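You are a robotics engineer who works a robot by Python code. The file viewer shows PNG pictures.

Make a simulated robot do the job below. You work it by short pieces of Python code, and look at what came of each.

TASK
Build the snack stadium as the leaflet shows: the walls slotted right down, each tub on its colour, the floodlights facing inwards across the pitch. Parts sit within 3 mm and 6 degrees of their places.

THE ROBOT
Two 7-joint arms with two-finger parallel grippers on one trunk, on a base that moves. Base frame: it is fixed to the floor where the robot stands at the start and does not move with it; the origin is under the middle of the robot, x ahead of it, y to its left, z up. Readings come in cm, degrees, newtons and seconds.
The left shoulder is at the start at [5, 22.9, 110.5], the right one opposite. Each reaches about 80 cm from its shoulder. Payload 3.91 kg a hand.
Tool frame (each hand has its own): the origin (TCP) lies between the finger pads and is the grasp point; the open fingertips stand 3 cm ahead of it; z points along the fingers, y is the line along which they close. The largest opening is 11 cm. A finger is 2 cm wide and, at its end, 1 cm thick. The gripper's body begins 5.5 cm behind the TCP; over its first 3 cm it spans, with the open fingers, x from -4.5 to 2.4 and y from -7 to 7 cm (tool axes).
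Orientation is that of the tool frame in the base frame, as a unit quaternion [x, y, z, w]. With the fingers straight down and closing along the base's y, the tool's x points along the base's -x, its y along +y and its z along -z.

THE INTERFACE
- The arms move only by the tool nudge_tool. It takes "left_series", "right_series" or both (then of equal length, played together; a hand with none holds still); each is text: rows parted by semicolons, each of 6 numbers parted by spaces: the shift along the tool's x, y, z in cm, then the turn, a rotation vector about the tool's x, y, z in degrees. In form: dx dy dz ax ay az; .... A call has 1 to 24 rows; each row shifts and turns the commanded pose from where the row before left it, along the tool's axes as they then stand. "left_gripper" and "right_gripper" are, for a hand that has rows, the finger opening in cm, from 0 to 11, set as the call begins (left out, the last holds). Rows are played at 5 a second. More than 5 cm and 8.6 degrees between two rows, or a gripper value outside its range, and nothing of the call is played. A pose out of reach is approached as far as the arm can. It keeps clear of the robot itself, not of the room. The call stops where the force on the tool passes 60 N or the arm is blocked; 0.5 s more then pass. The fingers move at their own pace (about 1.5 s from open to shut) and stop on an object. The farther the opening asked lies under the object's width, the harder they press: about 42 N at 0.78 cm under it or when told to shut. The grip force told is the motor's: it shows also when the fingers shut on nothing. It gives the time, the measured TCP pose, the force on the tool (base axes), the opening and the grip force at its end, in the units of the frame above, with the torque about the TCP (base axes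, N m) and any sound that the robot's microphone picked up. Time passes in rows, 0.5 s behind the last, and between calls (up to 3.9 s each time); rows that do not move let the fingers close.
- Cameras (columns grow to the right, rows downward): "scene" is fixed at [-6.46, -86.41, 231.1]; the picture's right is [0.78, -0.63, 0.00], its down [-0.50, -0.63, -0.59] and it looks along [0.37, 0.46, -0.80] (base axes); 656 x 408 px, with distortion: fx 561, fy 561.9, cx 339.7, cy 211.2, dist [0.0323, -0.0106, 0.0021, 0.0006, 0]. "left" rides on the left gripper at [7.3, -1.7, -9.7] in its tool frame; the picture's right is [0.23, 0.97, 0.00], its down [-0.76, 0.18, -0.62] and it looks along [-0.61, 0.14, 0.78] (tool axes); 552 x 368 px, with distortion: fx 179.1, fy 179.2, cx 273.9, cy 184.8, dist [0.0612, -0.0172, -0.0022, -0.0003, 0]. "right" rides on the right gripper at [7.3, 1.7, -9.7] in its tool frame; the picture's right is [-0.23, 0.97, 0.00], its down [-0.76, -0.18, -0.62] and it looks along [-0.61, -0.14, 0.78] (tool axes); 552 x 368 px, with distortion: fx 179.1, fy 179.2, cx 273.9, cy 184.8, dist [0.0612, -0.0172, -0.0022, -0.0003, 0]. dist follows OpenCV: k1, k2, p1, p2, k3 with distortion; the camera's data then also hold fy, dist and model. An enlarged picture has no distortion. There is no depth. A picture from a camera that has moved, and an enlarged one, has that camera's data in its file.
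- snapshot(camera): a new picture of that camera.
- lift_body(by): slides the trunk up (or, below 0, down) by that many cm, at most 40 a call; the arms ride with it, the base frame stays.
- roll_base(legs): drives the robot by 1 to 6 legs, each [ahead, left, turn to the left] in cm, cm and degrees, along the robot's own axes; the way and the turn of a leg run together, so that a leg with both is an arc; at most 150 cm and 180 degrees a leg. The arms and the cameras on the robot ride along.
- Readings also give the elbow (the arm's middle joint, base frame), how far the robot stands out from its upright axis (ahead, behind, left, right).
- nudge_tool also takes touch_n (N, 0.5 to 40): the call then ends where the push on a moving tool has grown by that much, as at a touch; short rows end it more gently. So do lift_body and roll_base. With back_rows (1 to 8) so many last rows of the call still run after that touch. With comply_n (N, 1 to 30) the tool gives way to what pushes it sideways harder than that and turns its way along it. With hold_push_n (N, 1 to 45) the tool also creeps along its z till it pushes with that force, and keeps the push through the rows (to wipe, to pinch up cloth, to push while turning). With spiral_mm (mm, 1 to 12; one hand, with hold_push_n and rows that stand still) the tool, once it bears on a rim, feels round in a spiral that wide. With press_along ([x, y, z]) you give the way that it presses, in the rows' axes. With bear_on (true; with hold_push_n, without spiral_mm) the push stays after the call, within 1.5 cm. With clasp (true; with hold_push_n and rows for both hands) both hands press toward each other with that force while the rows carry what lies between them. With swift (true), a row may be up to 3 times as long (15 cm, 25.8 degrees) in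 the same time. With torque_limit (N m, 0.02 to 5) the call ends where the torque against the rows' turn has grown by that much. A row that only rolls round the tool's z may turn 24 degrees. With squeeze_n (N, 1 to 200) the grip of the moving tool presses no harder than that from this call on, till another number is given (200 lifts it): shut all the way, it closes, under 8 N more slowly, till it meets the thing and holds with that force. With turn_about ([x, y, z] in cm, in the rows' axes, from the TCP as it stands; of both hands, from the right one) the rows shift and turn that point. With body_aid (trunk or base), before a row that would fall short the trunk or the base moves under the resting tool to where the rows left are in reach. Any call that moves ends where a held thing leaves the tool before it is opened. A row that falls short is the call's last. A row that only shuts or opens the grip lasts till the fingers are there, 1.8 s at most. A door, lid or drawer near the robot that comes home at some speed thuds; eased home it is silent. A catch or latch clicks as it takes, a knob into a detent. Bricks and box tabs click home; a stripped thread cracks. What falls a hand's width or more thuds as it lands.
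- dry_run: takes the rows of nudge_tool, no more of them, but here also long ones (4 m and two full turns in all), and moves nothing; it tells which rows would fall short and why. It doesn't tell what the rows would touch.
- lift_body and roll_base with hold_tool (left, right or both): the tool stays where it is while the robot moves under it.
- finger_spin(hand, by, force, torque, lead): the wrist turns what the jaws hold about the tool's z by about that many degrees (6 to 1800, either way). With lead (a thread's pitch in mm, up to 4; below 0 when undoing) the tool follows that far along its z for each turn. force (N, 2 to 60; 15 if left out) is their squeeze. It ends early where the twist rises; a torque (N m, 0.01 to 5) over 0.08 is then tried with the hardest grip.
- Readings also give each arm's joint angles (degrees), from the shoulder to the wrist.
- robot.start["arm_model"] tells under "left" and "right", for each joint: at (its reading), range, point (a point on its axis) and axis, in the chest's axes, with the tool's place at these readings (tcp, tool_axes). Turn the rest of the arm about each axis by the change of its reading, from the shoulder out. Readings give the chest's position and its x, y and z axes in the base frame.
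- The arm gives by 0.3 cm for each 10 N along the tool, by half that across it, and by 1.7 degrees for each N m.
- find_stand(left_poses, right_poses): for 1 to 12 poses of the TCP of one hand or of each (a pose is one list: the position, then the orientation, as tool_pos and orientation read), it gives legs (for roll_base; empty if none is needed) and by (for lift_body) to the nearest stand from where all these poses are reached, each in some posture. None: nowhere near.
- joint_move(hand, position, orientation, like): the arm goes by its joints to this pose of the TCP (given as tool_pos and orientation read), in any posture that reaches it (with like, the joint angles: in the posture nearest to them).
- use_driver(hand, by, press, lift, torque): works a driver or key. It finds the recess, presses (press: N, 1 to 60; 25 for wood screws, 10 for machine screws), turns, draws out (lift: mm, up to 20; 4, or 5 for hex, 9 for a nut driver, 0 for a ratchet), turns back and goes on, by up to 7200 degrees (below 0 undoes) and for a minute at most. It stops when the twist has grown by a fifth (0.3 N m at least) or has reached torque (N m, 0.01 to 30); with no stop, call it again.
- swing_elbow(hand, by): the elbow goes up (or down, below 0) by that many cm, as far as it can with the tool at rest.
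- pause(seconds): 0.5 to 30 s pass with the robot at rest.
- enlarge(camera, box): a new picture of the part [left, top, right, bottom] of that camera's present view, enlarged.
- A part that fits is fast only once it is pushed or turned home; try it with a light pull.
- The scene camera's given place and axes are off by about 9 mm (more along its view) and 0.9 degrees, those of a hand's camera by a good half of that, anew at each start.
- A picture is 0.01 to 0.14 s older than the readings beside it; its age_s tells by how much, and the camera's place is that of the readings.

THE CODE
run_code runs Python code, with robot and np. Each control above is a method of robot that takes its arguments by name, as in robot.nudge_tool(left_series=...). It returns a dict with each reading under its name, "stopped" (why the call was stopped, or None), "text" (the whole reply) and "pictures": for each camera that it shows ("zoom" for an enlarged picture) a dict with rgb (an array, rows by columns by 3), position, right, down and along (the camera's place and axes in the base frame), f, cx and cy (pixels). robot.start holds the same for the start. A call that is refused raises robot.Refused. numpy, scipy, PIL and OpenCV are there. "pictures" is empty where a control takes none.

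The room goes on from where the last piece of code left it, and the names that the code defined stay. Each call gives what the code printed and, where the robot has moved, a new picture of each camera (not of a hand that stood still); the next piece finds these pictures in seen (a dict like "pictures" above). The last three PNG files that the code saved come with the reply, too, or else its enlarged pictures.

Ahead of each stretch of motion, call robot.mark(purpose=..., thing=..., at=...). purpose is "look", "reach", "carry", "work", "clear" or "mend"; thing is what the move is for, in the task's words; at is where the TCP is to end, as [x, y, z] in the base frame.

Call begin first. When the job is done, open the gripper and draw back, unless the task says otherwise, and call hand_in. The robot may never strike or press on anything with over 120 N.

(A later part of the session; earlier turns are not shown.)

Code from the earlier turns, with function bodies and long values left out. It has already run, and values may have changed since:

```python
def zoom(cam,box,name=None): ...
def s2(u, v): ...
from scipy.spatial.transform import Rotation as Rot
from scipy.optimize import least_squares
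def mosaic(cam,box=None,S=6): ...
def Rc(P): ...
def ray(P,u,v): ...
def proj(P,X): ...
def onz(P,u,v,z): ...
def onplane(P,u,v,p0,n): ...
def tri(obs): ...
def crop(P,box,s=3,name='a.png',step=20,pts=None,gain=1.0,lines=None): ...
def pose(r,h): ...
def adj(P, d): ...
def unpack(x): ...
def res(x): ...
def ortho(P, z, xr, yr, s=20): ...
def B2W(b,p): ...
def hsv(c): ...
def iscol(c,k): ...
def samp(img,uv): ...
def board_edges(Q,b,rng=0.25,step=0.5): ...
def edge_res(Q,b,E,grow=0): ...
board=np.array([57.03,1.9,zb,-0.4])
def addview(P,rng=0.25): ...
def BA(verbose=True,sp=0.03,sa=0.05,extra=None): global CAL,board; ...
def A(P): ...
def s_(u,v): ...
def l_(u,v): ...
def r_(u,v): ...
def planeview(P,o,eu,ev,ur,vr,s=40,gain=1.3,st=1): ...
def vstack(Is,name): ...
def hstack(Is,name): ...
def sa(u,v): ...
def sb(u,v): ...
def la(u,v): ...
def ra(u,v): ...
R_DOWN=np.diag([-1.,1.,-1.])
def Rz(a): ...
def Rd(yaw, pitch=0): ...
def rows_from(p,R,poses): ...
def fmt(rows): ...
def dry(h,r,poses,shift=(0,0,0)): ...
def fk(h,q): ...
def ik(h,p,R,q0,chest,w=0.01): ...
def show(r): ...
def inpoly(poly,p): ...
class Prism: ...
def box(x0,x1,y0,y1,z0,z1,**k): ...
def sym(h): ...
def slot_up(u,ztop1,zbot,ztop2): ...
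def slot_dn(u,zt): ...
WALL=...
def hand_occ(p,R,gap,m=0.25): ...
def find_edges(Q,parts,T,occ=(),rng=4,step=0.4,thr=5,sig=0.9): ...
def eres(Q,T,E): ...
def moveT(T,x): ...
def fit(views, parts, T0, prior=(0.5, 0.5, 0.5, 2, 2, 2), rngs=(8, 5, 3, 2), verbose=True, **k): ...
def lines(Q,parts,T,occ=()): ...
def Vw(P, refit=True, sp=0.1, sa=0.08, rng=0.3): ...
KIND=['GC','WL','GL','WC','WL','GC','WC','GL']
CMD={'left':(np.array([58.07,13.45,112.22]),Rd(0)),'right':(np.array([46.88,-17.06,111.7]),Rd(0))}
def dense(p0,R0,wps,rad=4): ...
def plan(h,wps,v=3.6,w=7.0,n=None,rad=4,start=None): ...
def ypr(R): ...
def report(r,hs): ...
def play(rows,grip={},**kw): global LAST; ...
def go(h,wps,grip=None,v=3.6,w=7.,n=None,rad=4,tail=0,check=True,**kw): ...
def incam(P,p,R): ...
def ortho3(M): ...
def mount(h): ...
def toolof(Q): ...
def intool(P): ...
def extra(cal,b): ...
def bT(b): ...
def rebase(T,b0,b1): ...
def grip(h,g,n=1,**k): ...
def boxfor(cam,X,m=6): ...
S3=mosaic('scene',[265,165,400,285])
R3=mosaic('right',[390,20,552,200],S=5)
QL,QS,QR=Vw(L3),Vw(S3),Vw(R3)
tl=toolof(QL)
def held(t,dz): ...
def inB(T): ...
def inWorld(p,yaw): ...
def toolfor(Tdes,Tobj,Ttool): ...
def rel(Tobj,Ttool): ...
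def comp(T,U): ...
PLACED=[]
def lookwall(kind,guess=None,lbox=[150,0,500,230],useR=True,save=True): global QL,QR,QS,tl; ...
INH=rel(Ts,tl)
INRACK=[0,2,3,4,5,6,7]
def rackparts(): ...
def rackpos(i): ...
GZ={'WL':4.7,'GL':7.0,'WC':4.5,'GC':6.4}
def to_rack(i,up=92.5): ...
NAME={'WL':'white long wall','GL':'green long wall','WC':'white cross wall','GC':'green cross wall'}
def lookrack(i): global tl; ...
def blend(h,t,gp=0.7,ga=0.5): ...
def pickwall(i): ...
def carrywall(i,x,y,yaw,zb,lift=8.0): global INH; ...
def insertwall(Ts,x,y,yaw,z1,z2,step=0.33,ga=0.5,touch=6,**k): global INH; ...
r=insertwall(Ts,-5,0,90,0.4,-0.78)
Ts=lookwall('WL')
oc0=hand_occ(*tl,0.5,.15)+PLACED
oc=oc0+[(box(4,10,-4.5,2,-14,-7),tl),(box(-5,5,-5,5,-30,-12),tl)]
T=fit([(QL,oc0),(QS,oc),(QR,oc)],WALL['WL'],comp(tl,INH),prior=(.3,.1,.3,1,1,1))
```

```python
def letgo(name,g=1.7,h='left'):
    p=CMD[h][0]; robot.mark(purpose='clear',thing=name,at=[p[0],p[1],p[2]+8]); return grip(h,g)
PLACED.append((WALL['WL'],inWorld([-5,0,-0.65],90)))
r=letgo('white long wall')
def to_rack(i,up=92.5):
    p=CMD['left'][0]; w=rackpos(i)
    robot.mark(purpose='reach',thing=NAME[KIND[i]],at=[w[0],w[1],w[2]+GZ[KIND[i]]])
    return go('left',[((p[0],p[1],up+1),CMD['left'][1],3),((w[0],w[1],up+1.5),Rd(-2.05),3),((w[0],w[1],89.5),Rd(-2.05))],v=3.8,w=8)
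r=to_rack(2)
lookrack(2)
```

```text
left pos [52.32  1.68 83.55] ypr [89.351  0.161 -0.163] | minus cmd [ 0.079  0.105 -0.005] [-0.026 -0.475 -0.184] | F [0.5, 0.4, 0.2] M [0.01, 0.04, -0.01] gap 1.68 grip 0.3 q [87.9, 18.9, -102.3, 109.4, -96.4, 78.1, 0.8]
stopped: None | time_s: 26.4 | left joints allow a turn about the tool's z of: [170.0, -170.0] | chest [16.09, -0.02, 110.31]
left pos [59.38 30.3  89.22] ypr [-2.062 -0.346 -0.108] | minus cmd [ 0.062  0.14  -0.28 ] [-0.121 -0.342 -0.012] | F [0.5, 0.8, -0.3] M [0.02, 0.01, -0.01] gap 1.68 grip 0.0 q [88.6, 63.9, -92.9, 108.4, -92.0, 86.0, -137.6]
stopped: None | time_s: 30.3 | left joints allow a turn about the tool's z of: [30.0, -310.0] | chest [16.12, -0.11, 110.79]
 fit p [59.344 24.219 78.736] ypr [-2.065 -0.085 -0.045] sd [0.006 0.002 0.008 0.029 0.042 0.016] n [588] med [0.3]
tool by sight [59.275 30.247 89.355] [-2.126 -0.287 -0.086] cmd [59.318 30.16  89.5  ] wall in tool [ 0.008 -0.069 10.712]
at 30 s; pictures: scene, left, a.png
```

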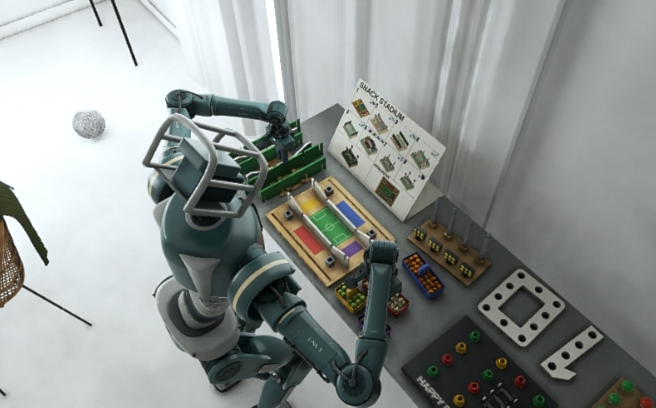

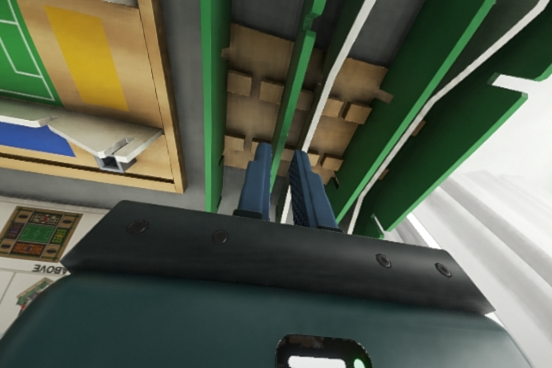

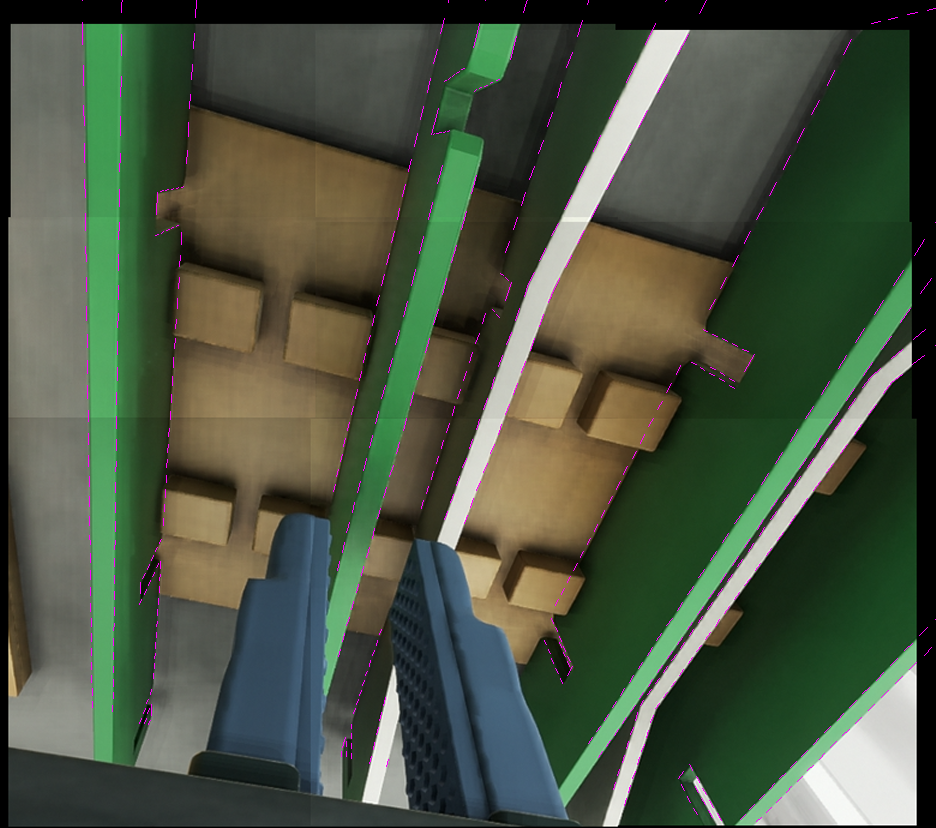

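```python
blend('left',tl,0.8,0.4)
r=pickwall(2)
assert 0.3<r['left_finger_gap']<0.65
r=carrywall(2,12,0,90,0.6)
Ts=lookwall('GL')
```

```text
left pos [59.45 30.   85.68] ypr [-2.062 -0.346 -0.108] | minus cmd [ 0.132 -0.16   0.037] [-0.121 -0.342 -0.012] | F [-0.2, 0.5, -0.1] M [0.01, 0.02, 0.01] gap 1.68 grip 0.1 q [86.6, 63.0, -97.0, 107.3, -94.6, 80.6, -137.3]
stopped: None | time_s: 31.4 | left joints allow a turn about the tool's z of: [30.0, -310.0] | chest [16.11, 0.0, 110.64]
left pos [59.44 30.02 85.67] ypr [-2.062 -0.346 -0.108] | minus cmd [ 0.122 -0.14   0.027] [-0.121 -0.342 -0.012] | F [-0.3, -0.5, -0.1] M [0.01, -0.03, 0.01] gap 0.56 grip 42.8 q [86.6, 63.0, -97.0, 107.3, -94.7, 80.6, -137.3]
stopped: None | time_s: 32.2 | left joints allow a turn about the tool's z of: [30.0, -310.0] | chest [16.11, 0.0, 110.64]
left pos [69.31  1.5  87.27] ypr [89.514  0.243 -0.082] | minus cmd [ 0.047  0.045 -0.07 ] [-0.243 -0.08  -0.038] | F [-0.3, 0.2, -0.5] M [0.0, 0.0, 0.01] gap 0.56 grip 42.0 q [89.8, 9.0, -97.6, 67.5, -87.2, 82.7, -32.2]
stopped: None | time_s: 36.7 | left joints allow a turn about the tool's z of: [140.0, -200.0] | chest [16.11, 0.07, 110.34]
   left 87 board pts, shift [ 0.055 -0.059 -0.075  0.045 -0.04   0.012] res 0.07
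   scene 152 board pts, shift [-0.057 -0.069  0.022 -0.023  0.018 -0.017] res 0.11
tool by sight [69.278  1.379 87.381] [89.467  0.146 -0.089] cmd [69.263  1.455 87.34 ] [89.552  0.     0.   ]
   right 56 board pts, shift [-0.05  -0.033 -0.114  0.017  0.015  0.023] res 0.08
 fit p [69.302  1.287 80.331] ypr [89.421  0.47   0.125] sd [0.006 0.004 0.006 0.042 0.052 0.024] n [61, 212, 121] med [0.21, 0.44, 0.4]
in board [12.041 -0.167  0.631] [89.869  0.47   0.125]
in tool [ 0.074 -0.014  7.05 ] [ 0.214  0.324 -0.047]
at 37 s; pictures: scene, left, a.png
```

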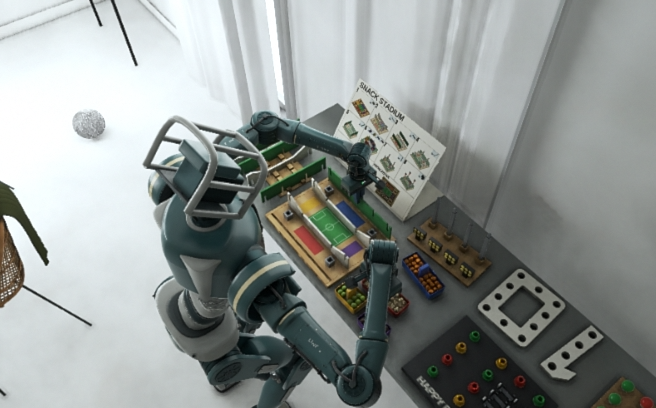

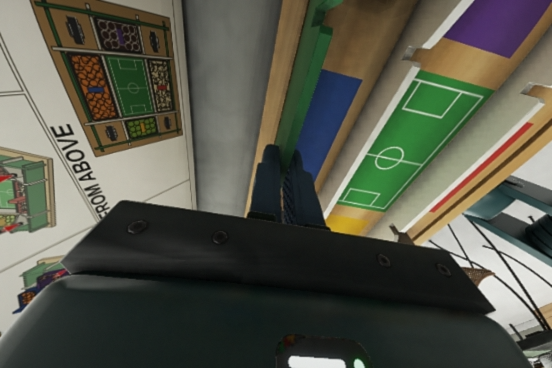

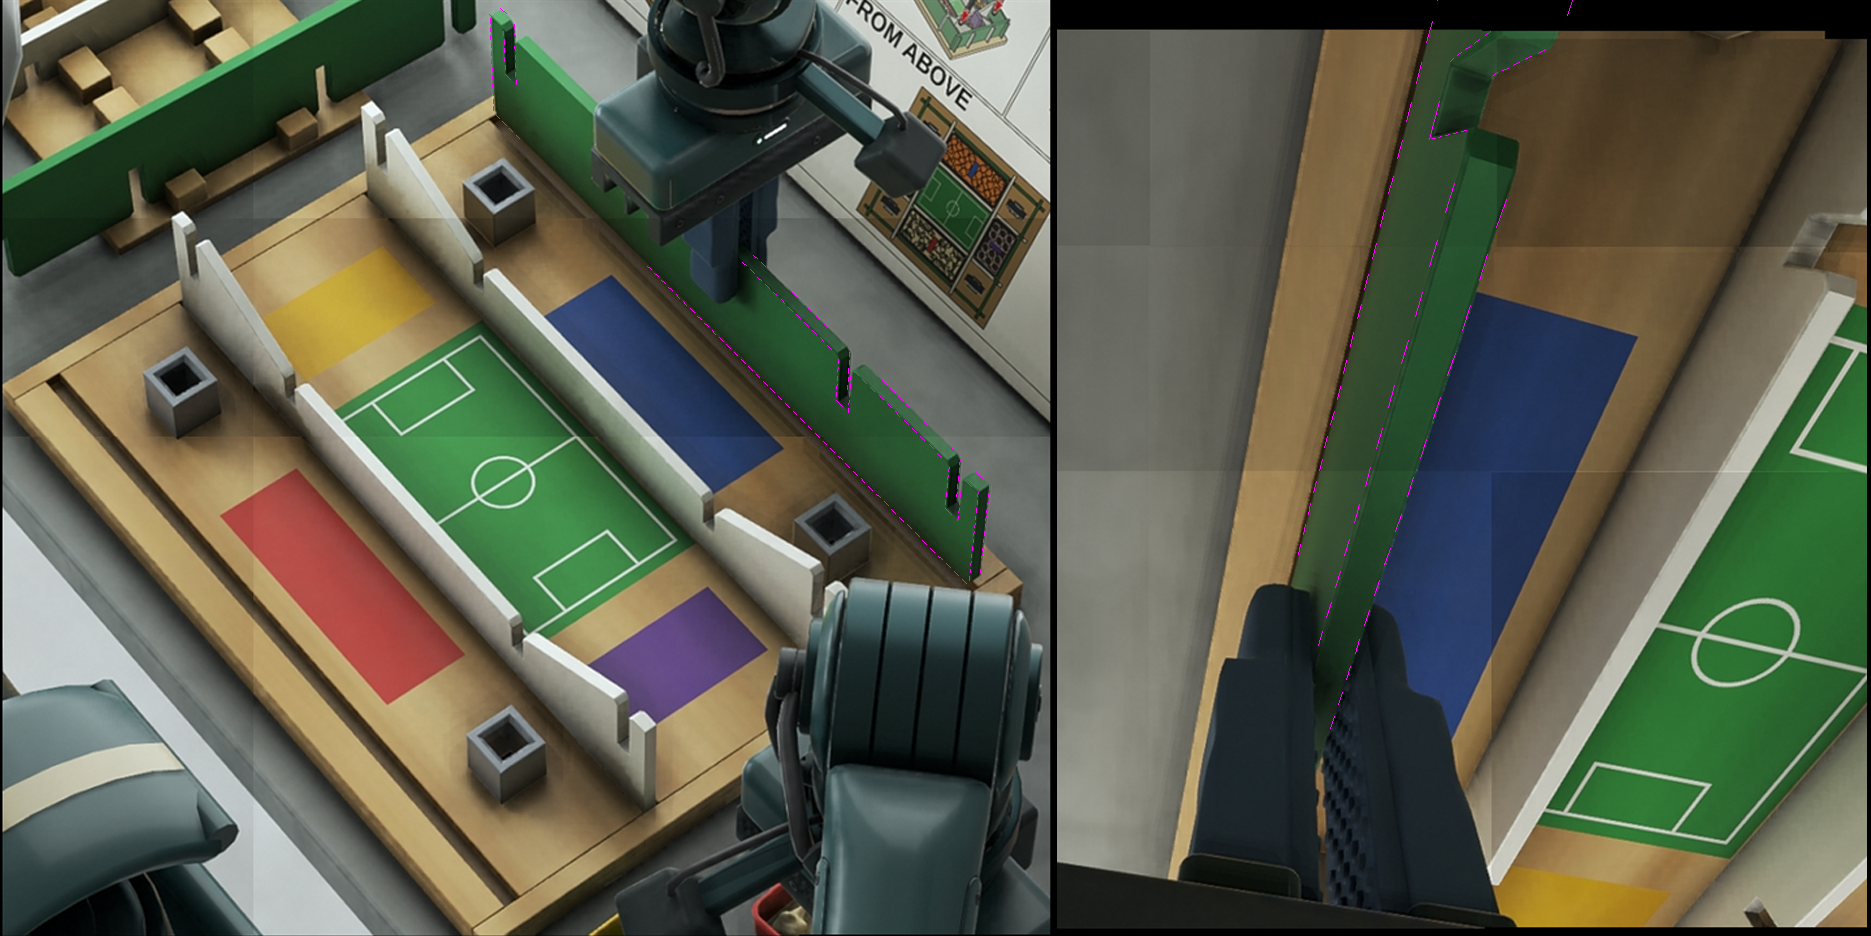

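```python
r=insertwall(Ts,12,-0.04,90,0.4,-0.78)
Ts=lookwall('GL')
```

```text
left pos [69.43  1.67 85.94] ypr [89.515 -0.326 -0.323] | minus cmd [ 0.196  0.206 -0.03 ] [ 0.121 -0.2    0.007] | F [0.1, -0.4, -1.0] M [-0.08, 0.04, -0.02] gap 0.56 grip 42.4 q [88.7, 8.8, -98.4, 67.4, -88.3, 81.6, -32.0]
stopped: None | time_s: 38.0 | left joints allow a turn about the tool's z of: [140.0, -200.0] | chest [16.1, 0.07, 110.34]
   left 61 board pts, shift [-0.003  0.006  0.082  0.058  0.018 -0.051] res 0.07
   scene 137 board pts, shift [-0.03  -0.044  0.052 -0.016  0.009 -0.005] res 0.1
tool by sight [69.255  1.524 86.1  ] [89.479 -0.319 -0.385] cmd [69.234  1.464 85.97 ] [89.507 -0.203 -0.124]
   right 49 board pts, shift [-0.051 -0.022 -0.117  0.028  0.014  0.02 ] res 0.08
 fit p [69.281  1.462 79.054] ypr [89.464  0.159  0.108] sd [0.009 0.02  0.006 0.183 0.054 0.025] n [40, 151, 98] med [0.37, 0.31, 0.22]
in board [12.018  0.008 -0.646] [89.913  0.159  0.108]
in tool [0.101 0.02  7.046] [ 0.493  0.478 -0.014]
at 38 s; pictures: scene, left, a.png
```

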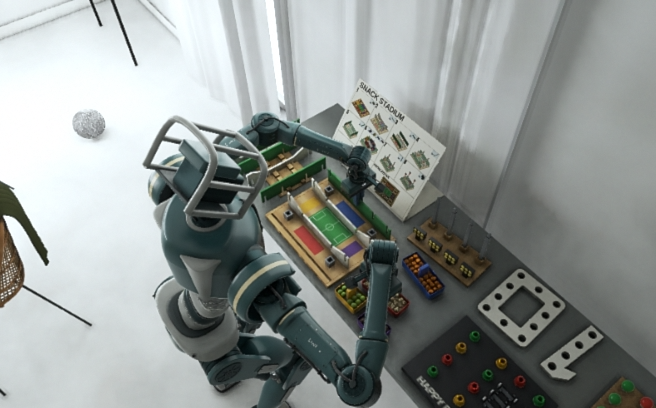

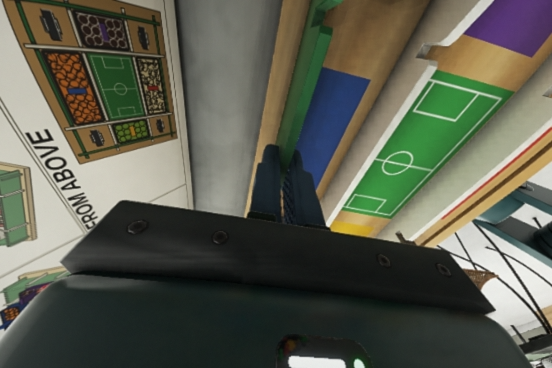

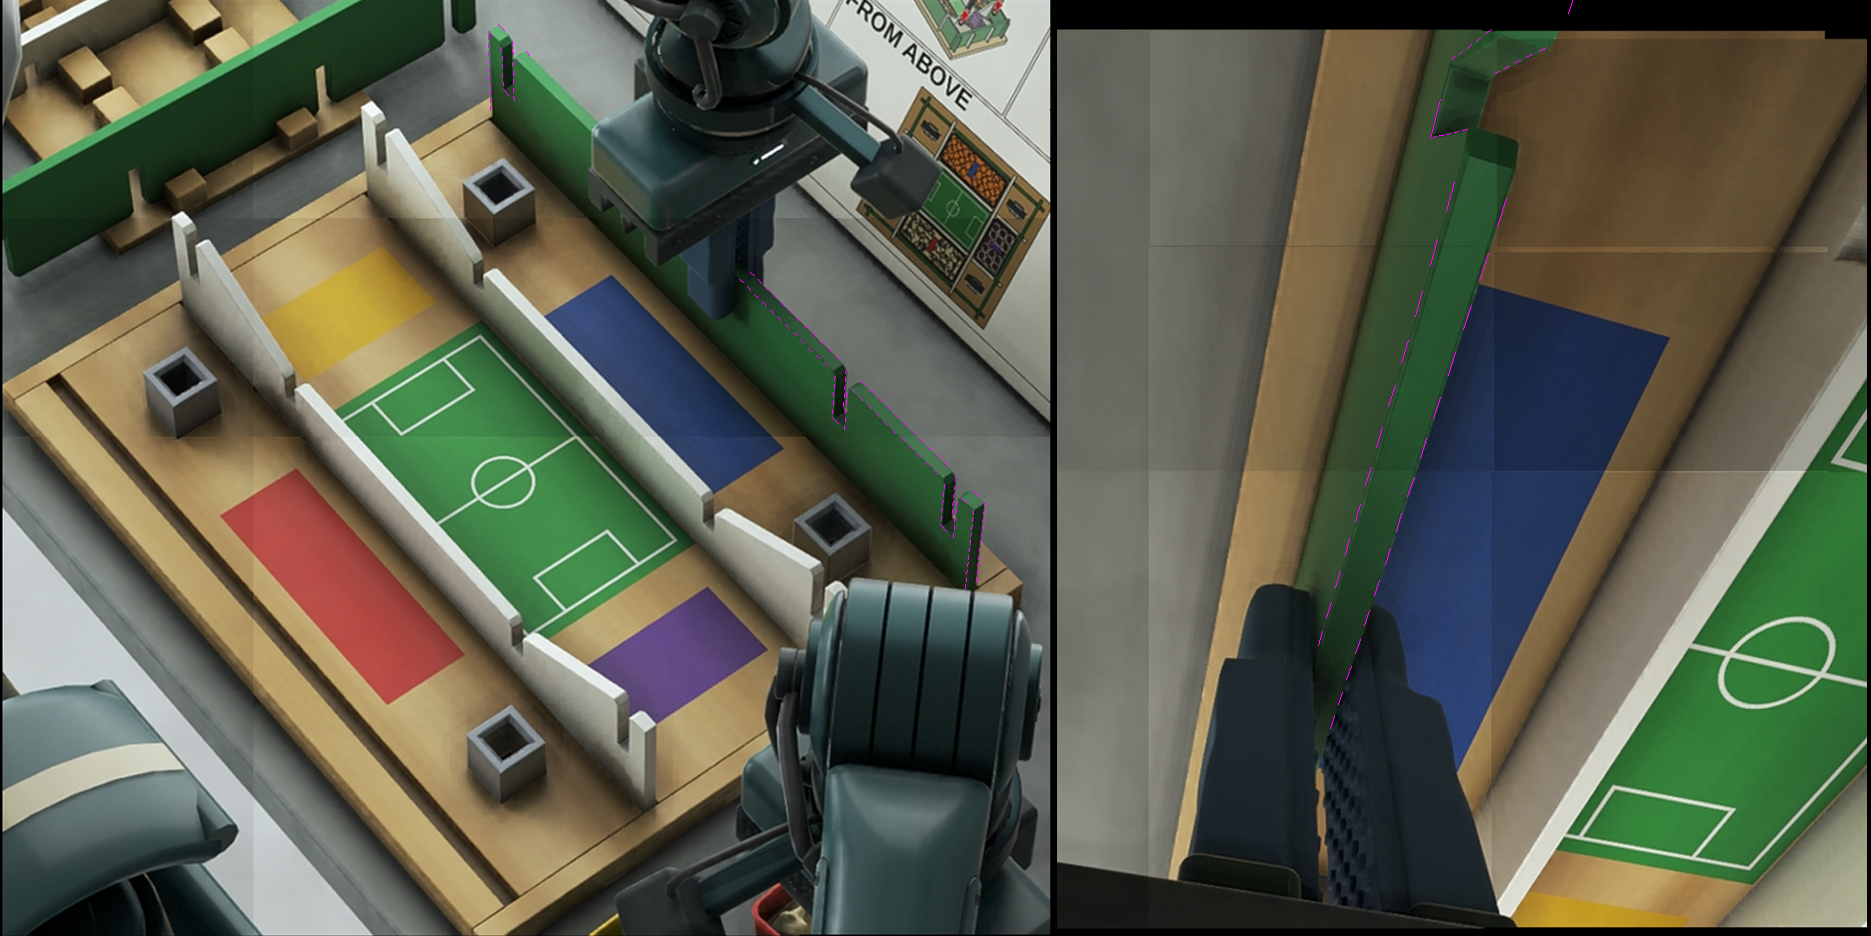

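```python
PLACED.append((WALL['GL'],inWorld([12,0,-0.65],90)))
r=letgo('green long wall')
r=to_rack(7)
lookrack(7)
```

```text
left pos [69.43  1.66 85.93] ypr [89.515 -0.326 -0.323] | minus cmd [ 0.196  0.196 -0.04 ] [ 0.121 -0.2    0.007] | F [0.3, -0.5, -0.5] M [-0.01, -0.02, -0.02] gap 1.7 grip 0.1 q [88.7, 8.8, -98.4, 67.4, -88.3, 81.6, -32.0]
stopped: None | time_s: 38.5 | left joints allow a turn about the tool's z of: [140.0, -200.0] | chest [16.11, 0.07, 110.34]
left pos [59.91 45.22 89.56] ypr [-1.948 -0.002 -0.115] | minus cmd [0.056 0.069 0.06 ] [-0.115  0.002  0.102] | F [0.1, 0.1, 0.2] M [-0.01, -0.02, 0.02] gap 1.7 grip 0.2 q [92.8, 75.4, -96.5, 93.2, -89.4, 86.1, -164.3]
stopped: None | time_s: 42.5 | left joints allow a turn about the tool's z of: [0.0, -330.0] | chest [16.07, 0.12, 110.16]
 fit p [59.213 24.147 78.717] ypr [-2.086 -0.107 -0.015] sd [0.01  0.003 0.02  0.044 0.087 0.019] n [303] med [0.36]
tool by sight [59.87  45.182 89.554] [-1.893 -0.005 -0.067] cmd [59.854 45.151 89.5  ] wall in tool [ 0.016 -0.019 10.911]
at 43 s; pictures: scene, left, a.png
```

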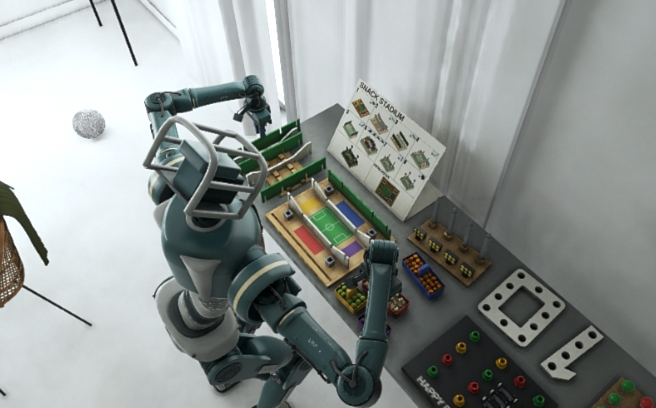

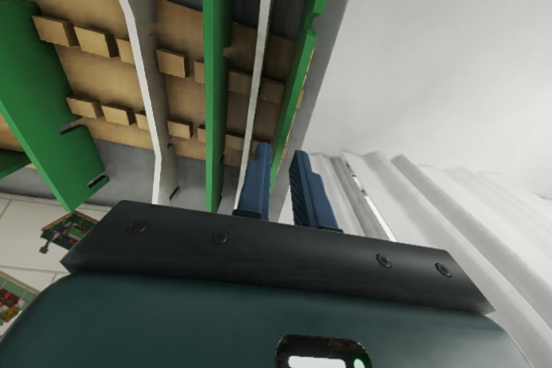

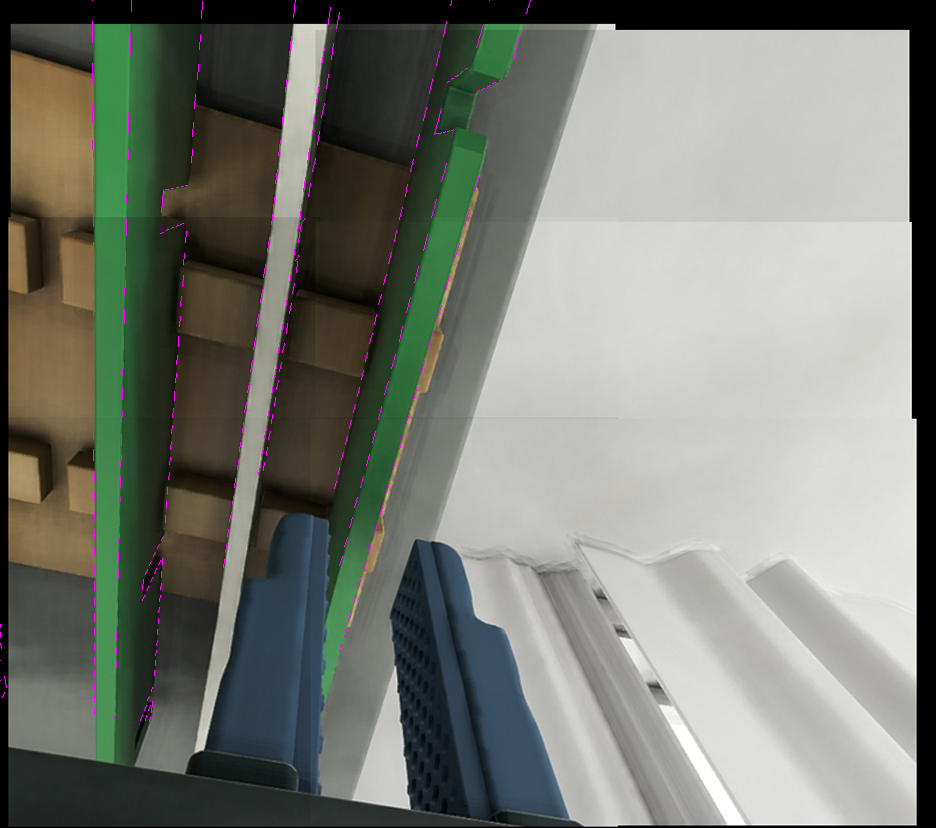

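```python
blend('left',tl,0.8,0.4)
r=pickwall(7)
assert 0.3<r['left_finger_gap']<0.65
r=carrywall(7,-12,0,90,0.6)
Ts=lookwall('GL',lbox=[20,0,420,230])
```

```text
left pos [59.9  45.11 85.7 ] ypr [-1.948 -0.002 -0.115] | minus cmd [ 0.046 -0.041  0.057] [-0.115  0.002  0.102] | F [0.4, -0.1, 0.8] M [-0.02, 0.02, 0.0] gap 1.7 grip 0.0 q [89.0, 74.7, -99.6, 92.3, -90.6, 79.4, -164.2]
stopped: None | time_s: 43.7 | left joints allow a turn about the tool's z of: [0.0, -330.0] | chest [15.99, -0.06, 110.6]
left pos [59.91 45.1  85.69] ypr [-1.948 -0.117 -0.113] | minus cmd [ 0.056 -0.051  0.047] [-0.117 -0.113  0.102] | F [-0.6, -0.5, -0.5] M [-0.02, 0.02, 0.02] gap 0.55 grip 41.6 q [89.0, 74.6, -99.5, 92.3, -90.6, 79.4, -164.2]
stopped: None | time_s: 44.2 | left joints allow a turn about the tool's z of: [0.0, -330.0] | chest [16.0, -0.06, 110.6]
left pos [45.38  1.78 87.22] ypr [89.676  0.081 -0.081] | minus cmd [ 0.116  0.138 -0.12 ] [-0.081 -0.081  0.124] | F [0.2, -0.1, -0.3] M [-0.02, -0.03, -0.03] gap 0.52 grip 42.2 q [93.4, 18.1, -102.2, 123.3, -93.6, 78.8, 14.8]
stopped: None | time_s: 49.3 | left joints allow a turn about the tool's z of: [180.0, -160.0] | chest [16.03, 0.0, 110.75]
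   left 76 board pts, shift [ 0.04  -0.022 -0.059  0.13   0.001  0.004] res 0.67
   scene 87 board pts, shift [-0.109  0.049  0.015  0.005  0.023  0.081] res 0.17
tool by sight [45.308  1.689 87.354] [89.695  0.286 -0.097] cmd [45.264  1.642 87.34 ] [89.552 -0.     0.   ]
   right 43 board pts, shift [-0.042 -0.019 -0.083  0.036  0.032  0.03 ] res 0.17
 fit p [45.382  1.701 80.329] ypr [89.667  0.06  -0.333] sd [0.013 0.004 0.018 0.034 0.121 0.019] n [63, 174, 125] med [0.25, 1.18, 0.29]
in board [-11.882   0.06    0.629] [90.115  0.06  -0.333]
in tool [-0.047 -0.062  7.025] [-0.235 -0.226 -0.029]
at 49 s; pictures: scene, left, a.png
```

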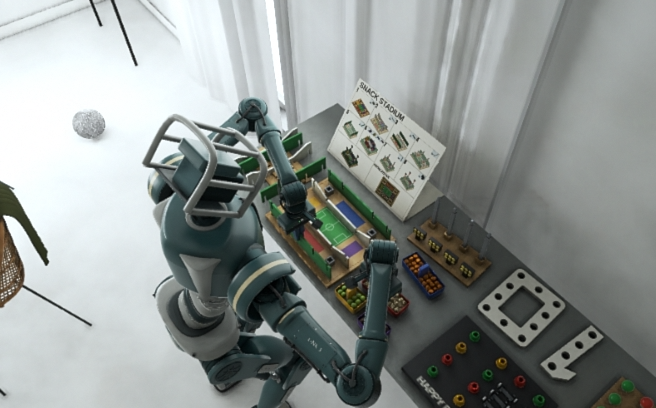

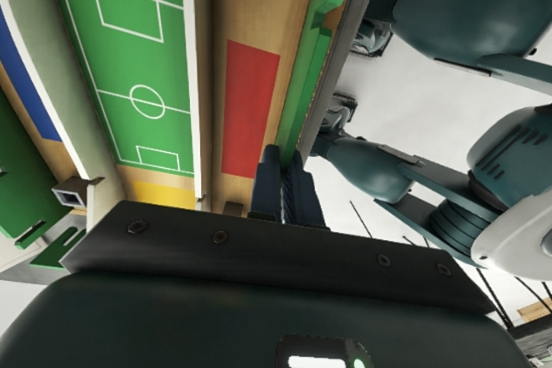

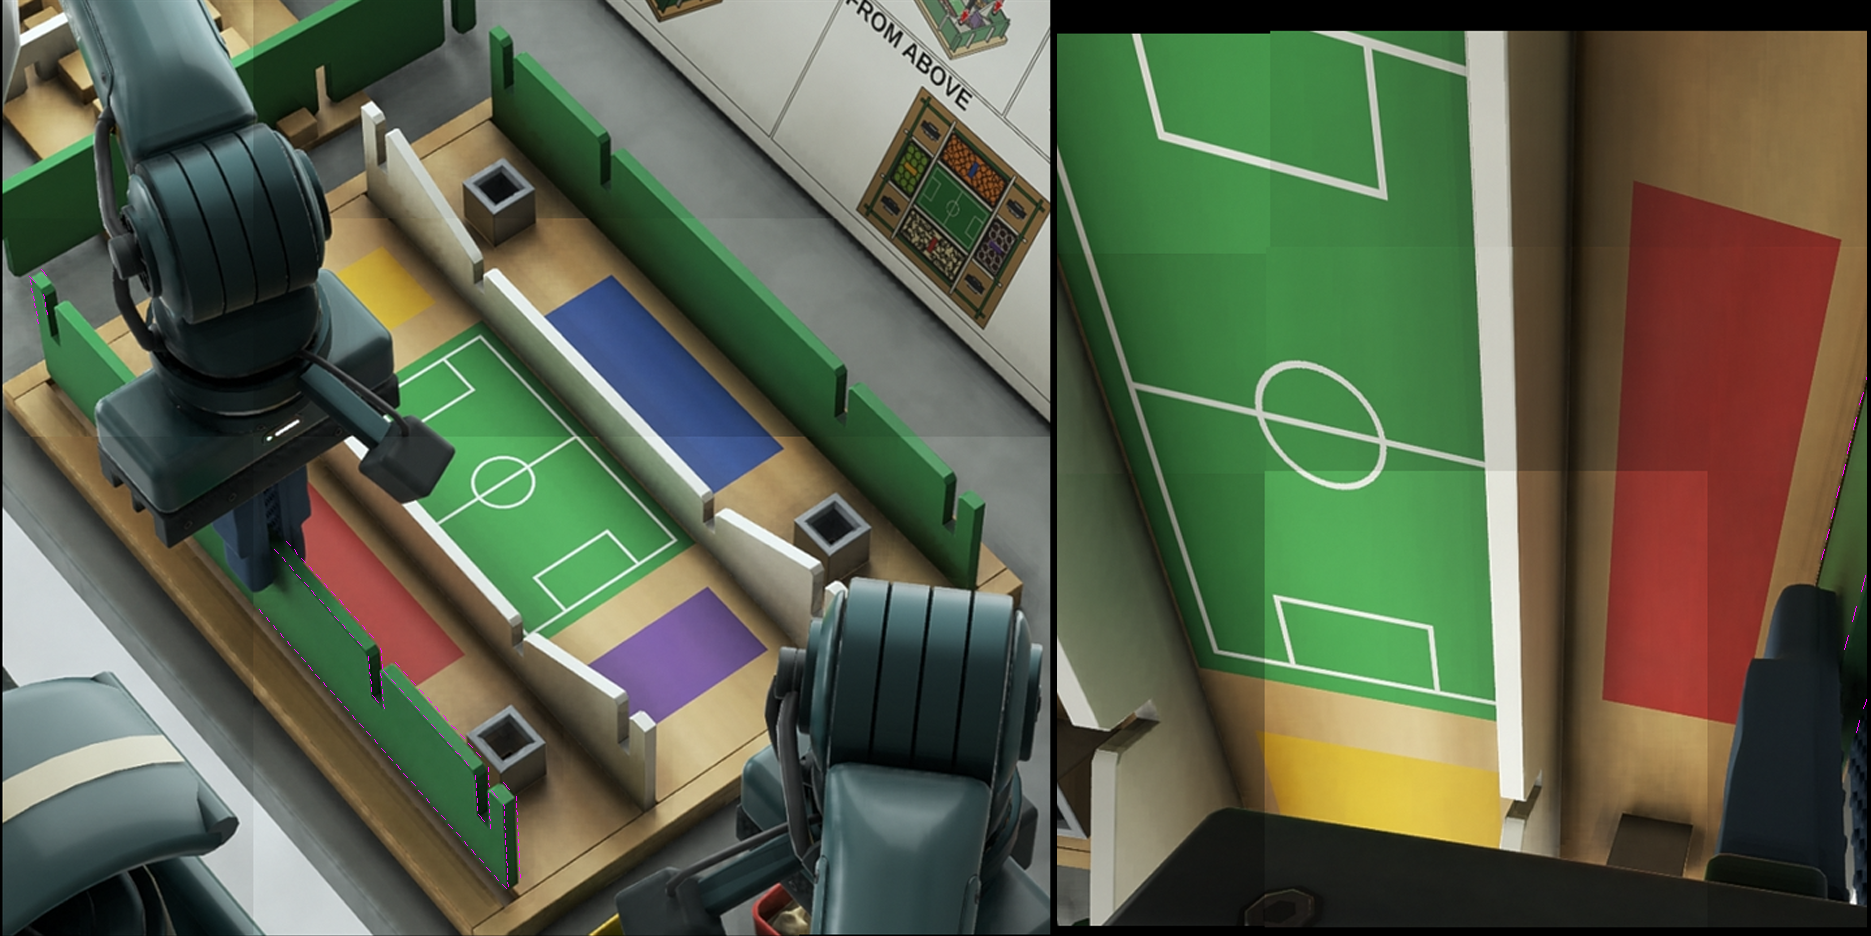

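```python
SDD=Vw(S3)['dd']
def vis_edges(Q,rng,occ=()):
    E=board_edges(Q,board,rng)
    if not E: return E
    ok=np.ones(len(E),bool)
    for s in(-.35,0,.35):
        X=B2W(board,np.array([e[1]+s*e[2] for e in E]))
        for pr,T in list(PLACED[1:])+list(occ): ok&=~pr.hides(T,Q['position'],X,.05)
    return [e for e,k in zip(E,ok) if k]
def Vw(P,sp=0.1,sa=0.08,rng=0.3,occ=()):
    Q=A(P)
    if P['cam']=='scene':
        Q=adj(Q,SDD); E=vis_edges(Q,.2,occ)
        if len(E)>10:
            s=least_squares(lambda d:np.r_[edge_res(Q,board+[d[0],d[1],0,d[2]],E,-.12)/.4,d*2],np.zeros(3),loss='cauchy')
            print('   scene',len(E),'board pts, board moved by',s.x)
        return Q
    E=vis_edges(Q,rng,occ)
    if len(E)<15: print('  few board edges',len(E)); return Q
    f=lambda d:np.r_[edge_res(adj(Q,d),board,E,-.12)/.4,d/np.r_[[sp]*3,[sa]*3]]
    s=least_squares(f,np.zeros(6),loss='soft_l1',f_scale=2); s=least_squares(f,s.x,loss='cauchy',f_scale=2)
    Q=adj(Q,s.x); Q['dd']=s.x; print('  ',P['cam'],len(E),'board pts, shift',s.x,'res',round(float(np.median(np.abs(s.fun[:-6]))*.4),2)); return Q
Ts=lookwall('GL',lbox=[80,0,440,230])
```

```text
scene 189 board pts, shift [-0.055 -0.059  0.035 -0.02   0.018 -0.01 ] res 0.1
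   left 67 board pts, shift [ 0.045 -0.051 -0.057  0.05  -0.03   0.008] res 0.08
   scene 93 board pts, board moved by [ 0.007 -0.001  0.004]
tool by sight [45.311  1.682 87.345] [89.674  0.203 -0.101] cmd [45.264  1.642 87.34 ] [89.552 -0.     0.   ]
   right 38 board pts, shift [-0.035 -0.01  -0.071  0.024  0.027  0.039] res 0.05
 fit p [45.394  1.718 80.389] ypr [89.695 -0.098 -0.329] sd [0.014 0.004 0.018 0.035 0.129 0.023] n [63, 173, 125] med [0.4, 0.51, 0.32]
in board [-11.87    0.077   0.689] [90.143 -0.098 -0.329]
in tool [-0.062 -0.071  6.956] [-0.228 -0.3    0.02 ]
at 49 s; pictures: a.png
```

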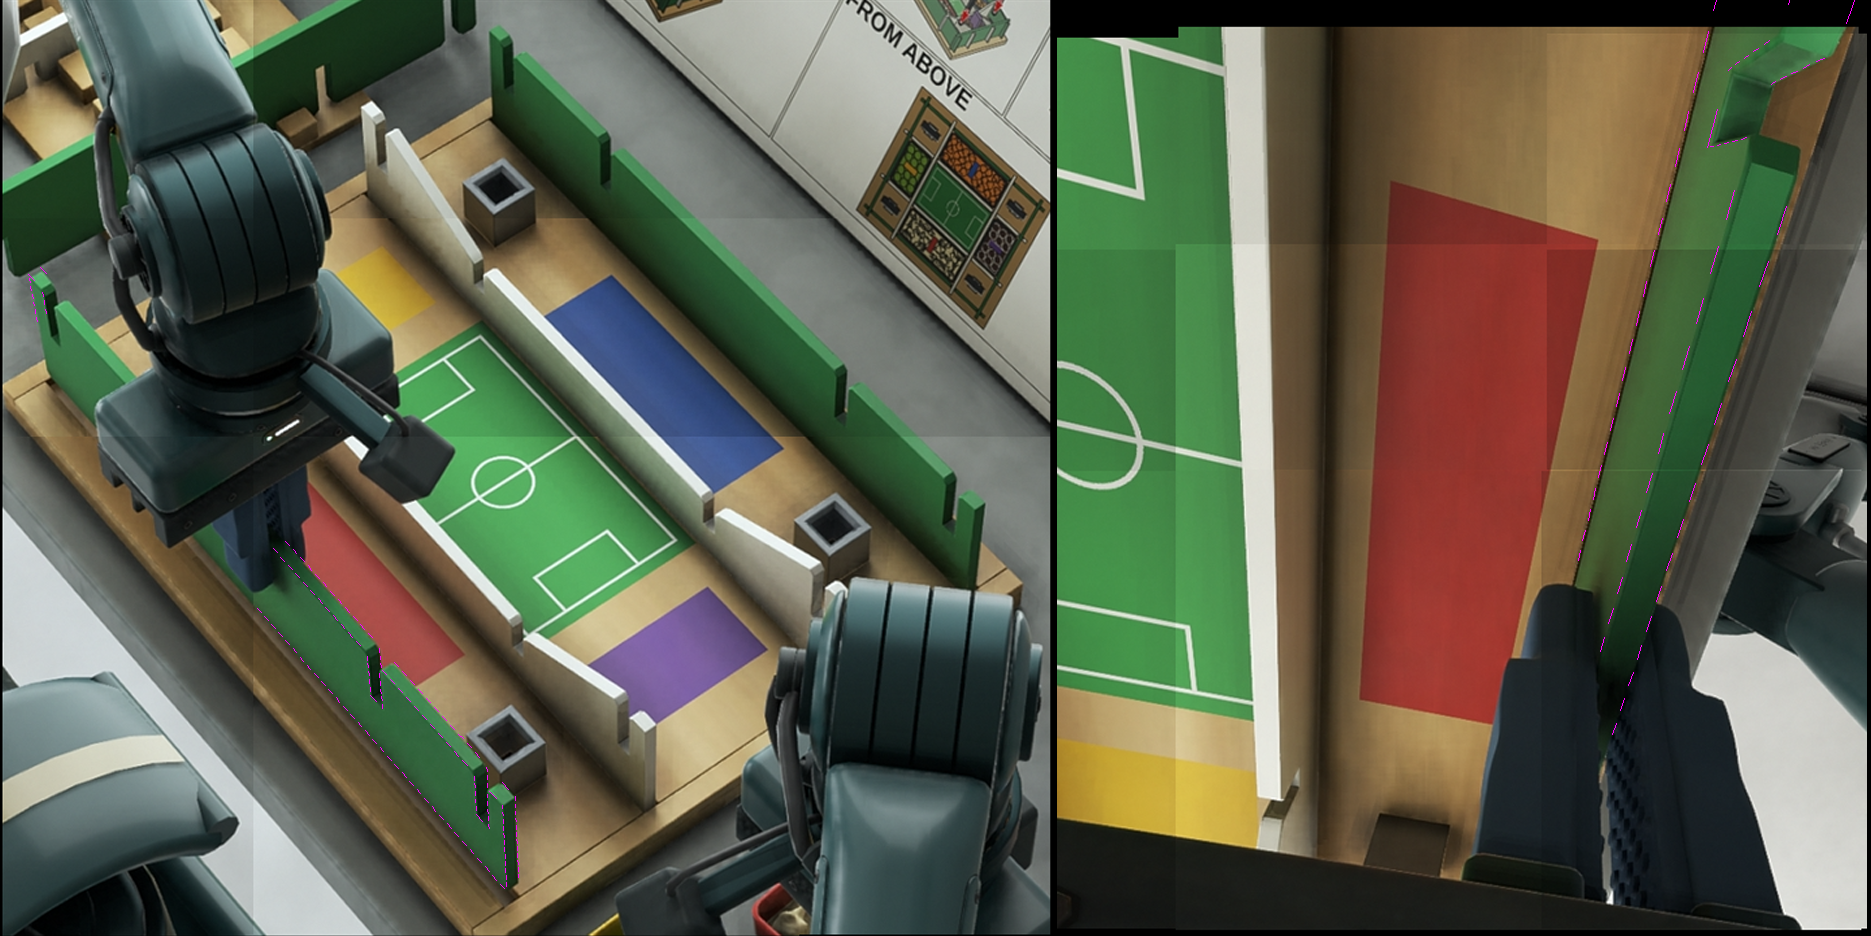

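```python
r=insertwall(Ts,-12,-0.02,90,0.42,-0.8)
Ts=lookwall('GL',lbox=[80,0,440,230])
```

```text
left pos [45.26  1.67 86.13] ypr [89.676  0.486 -0.001] | minus cmd [0.055 0.08  0.274] [-0.254 -0.108  0.045] | F [0.6, 4.6, 0.9] M [-0.2, -0.07, -0.04] gap 0.52 grip 42.6 q [92.9, 17.8, -103.9, 123.2, -95.0, 77.1, 15.1]
stopped: stopped in row 5 (left hand): the force on the tool changed by as much as was asked; the commanded pose now lies on the row's line, as far along as the tool got | time_s: 51.0 | left joints allow a turn about the tool's z of: [180.0, -160.0] | stopped in row 5 (left hand): the force on the tool changed by as much as was asked; the commanded pose now lies on the row's line, as far along as the tool got | chest [16.02, 0.03, 110.75]
   left 60 board pts, shift [0.007 0.083 0.005 0.108 0.058 0.106] res 0.08
   scene 92 board pts, board moved by [ 0.007 -0.001  0.006]
tool by sight [45.197  1.62  86.31 ] [89.584  0.637  0.077] cmd [45.26  1.67 86.13] [89.676  0.486 -0.001]
   right 43 board pts, shift [ 0.021  0.036  0.018  0.06  -0.114  0.026] res 0.06
 fit p [45.214  1.543 79.241] ypr [89.498  0.682  0.116] sd [0.014 0.01  0.02  0.08  0.129 0.021] n [41, 126, 88] med [0.29, 0.24, 0.36]
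in board [-12.049  -0.1    -0.459] [89.946  0.682  0.116]
in tool [-0.002 -0.026  7.07 ] [ 0.04   0.045 -0.086]
at 51 s; pictures: scene, left, a.png
```

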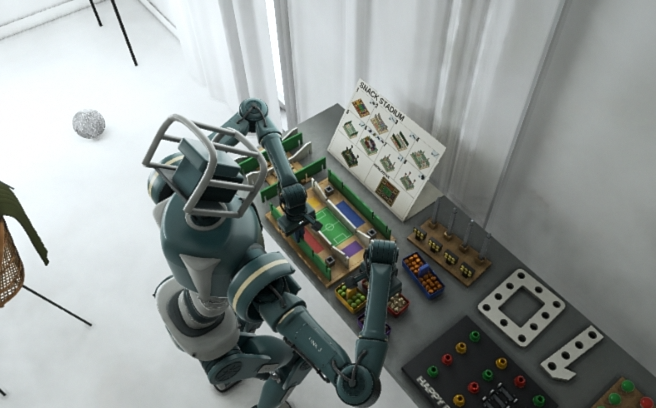

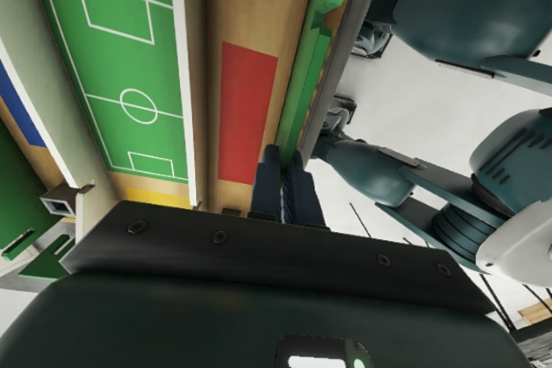

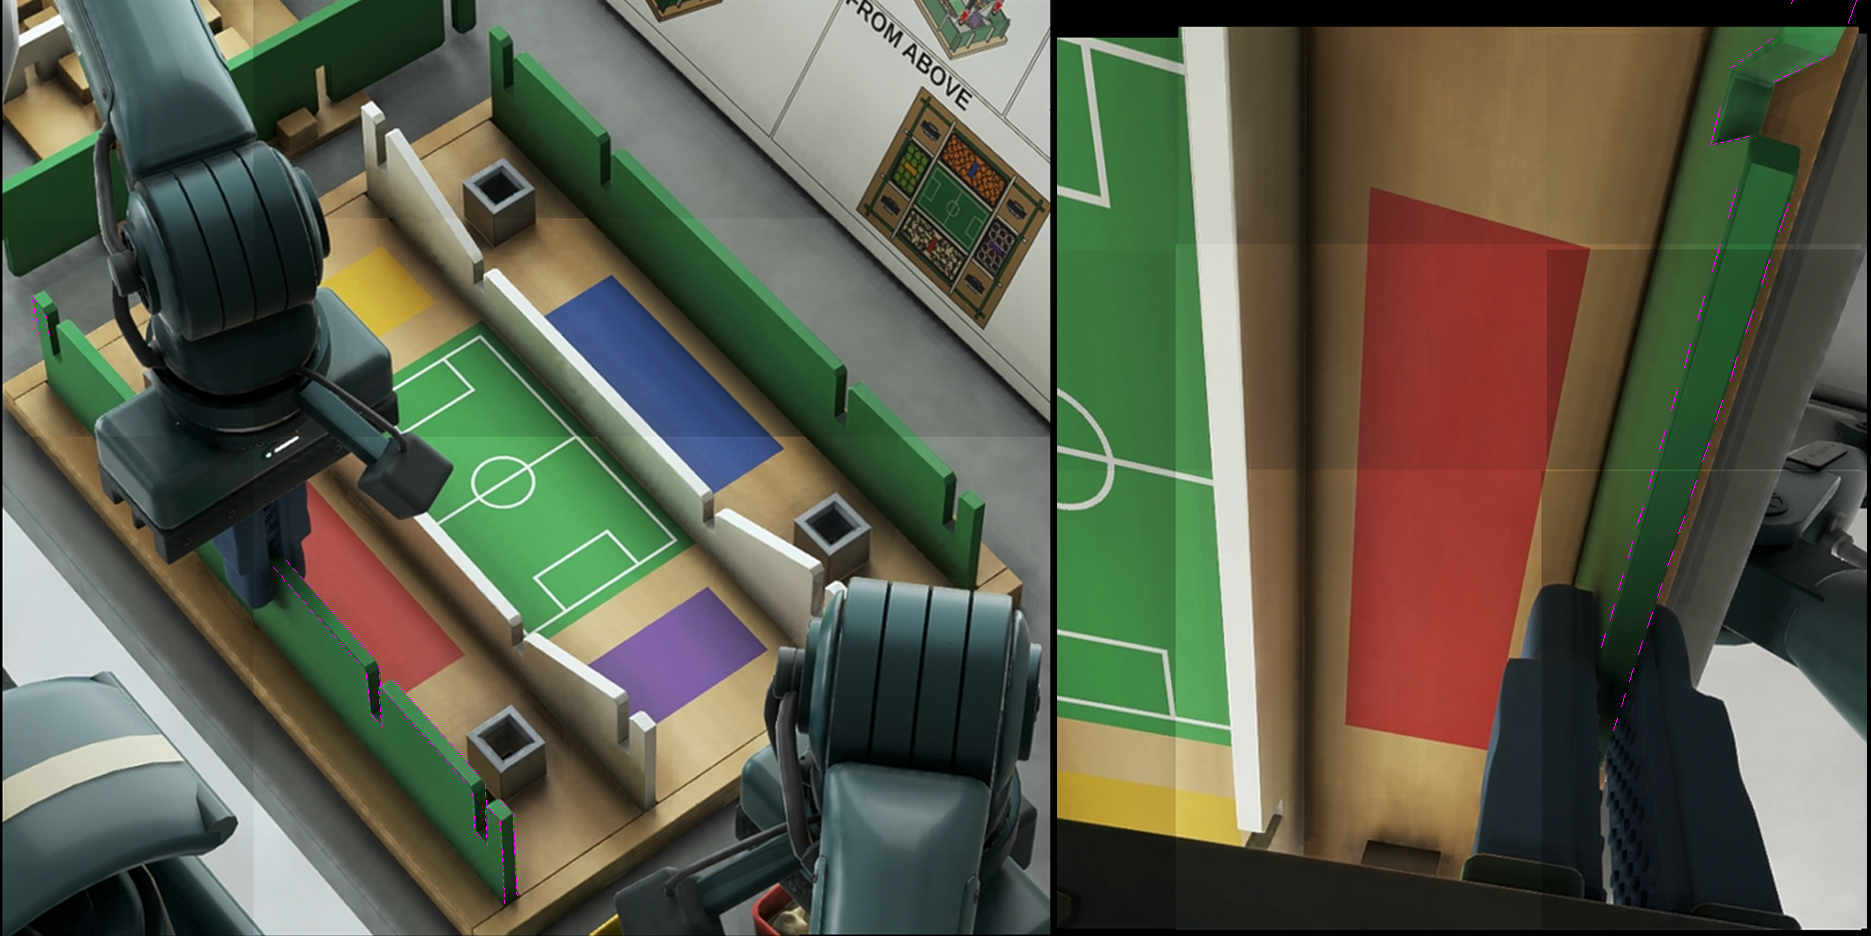

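```python
CMD['left']=tl; INH=rel(Ts,tl)
pd,Rdes=inWorld([-12.03,0.04,-0.5],90); a=toolfor((pd,Rot.from_rotvec(0.6*Rot.from_matrix(Rdes@Ts[1].T).as_rotvec()).as_matrix()@Ts[1]),Ts,tl)
r=play({'left':rows_from(*tl,[a,(a[0]-[0,0,.22],a[1])])},touch_n=8)
Ts=lookwall('GL',lbox=[80,0,440,230])
```

```text
left pos [45.23  1.68 86.1 ] ypr [89.512  0.647 -0.327] | minus cmd [ 0.021 -0.029  0.05 ] [-0.422 -0.331 -0.101] | F [1.5, 2.2, 7.3] M [-0.51, -0.04, -0.02] gap 0.52 grip 41.8 q [92.9, 17.8, -104.0, 123.4, -95.4, 77.1, 15.4]
stopped: None | time_s: 51.7 | left joints allow a turn about the tool's z of: [180.0, -160.0] | chest [16.0, 0.02, 110.77]
   left 42 board pts, shift [ 0.126 -0.108 -0.155  0.068 -0.03   0.015] res 0.08
   scene 93 board pts, board moved by [ 0.004 -0.001  0.003]
tool by sight [45.155  1.618 86.289] [89.557  0.539 -0.26 ] cmd [45.209  1.709 86.05 ] [89.616  0.228  0.007]
   right 44 board pts, shift [ 0.047  0.03   0.023  0.034 -0.133  0.057] res 0.08
 fit p [45.226  1.554 79.25 ] ypr [89.516  0.659 -0.291] sd [0.014 0.011 0.02  0.088 0.13  0.021] n [41, 129, 90] med [0.33, 0.34, 0.5]
in board [-12.037  -0.089  -0.45 ] [89.964  0.659 -0.291]
in tool [-0.003 -0.039  7.04 ] [-0.03   0.12  -0.041]
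at 52 s; pictures: scene, a.png
```

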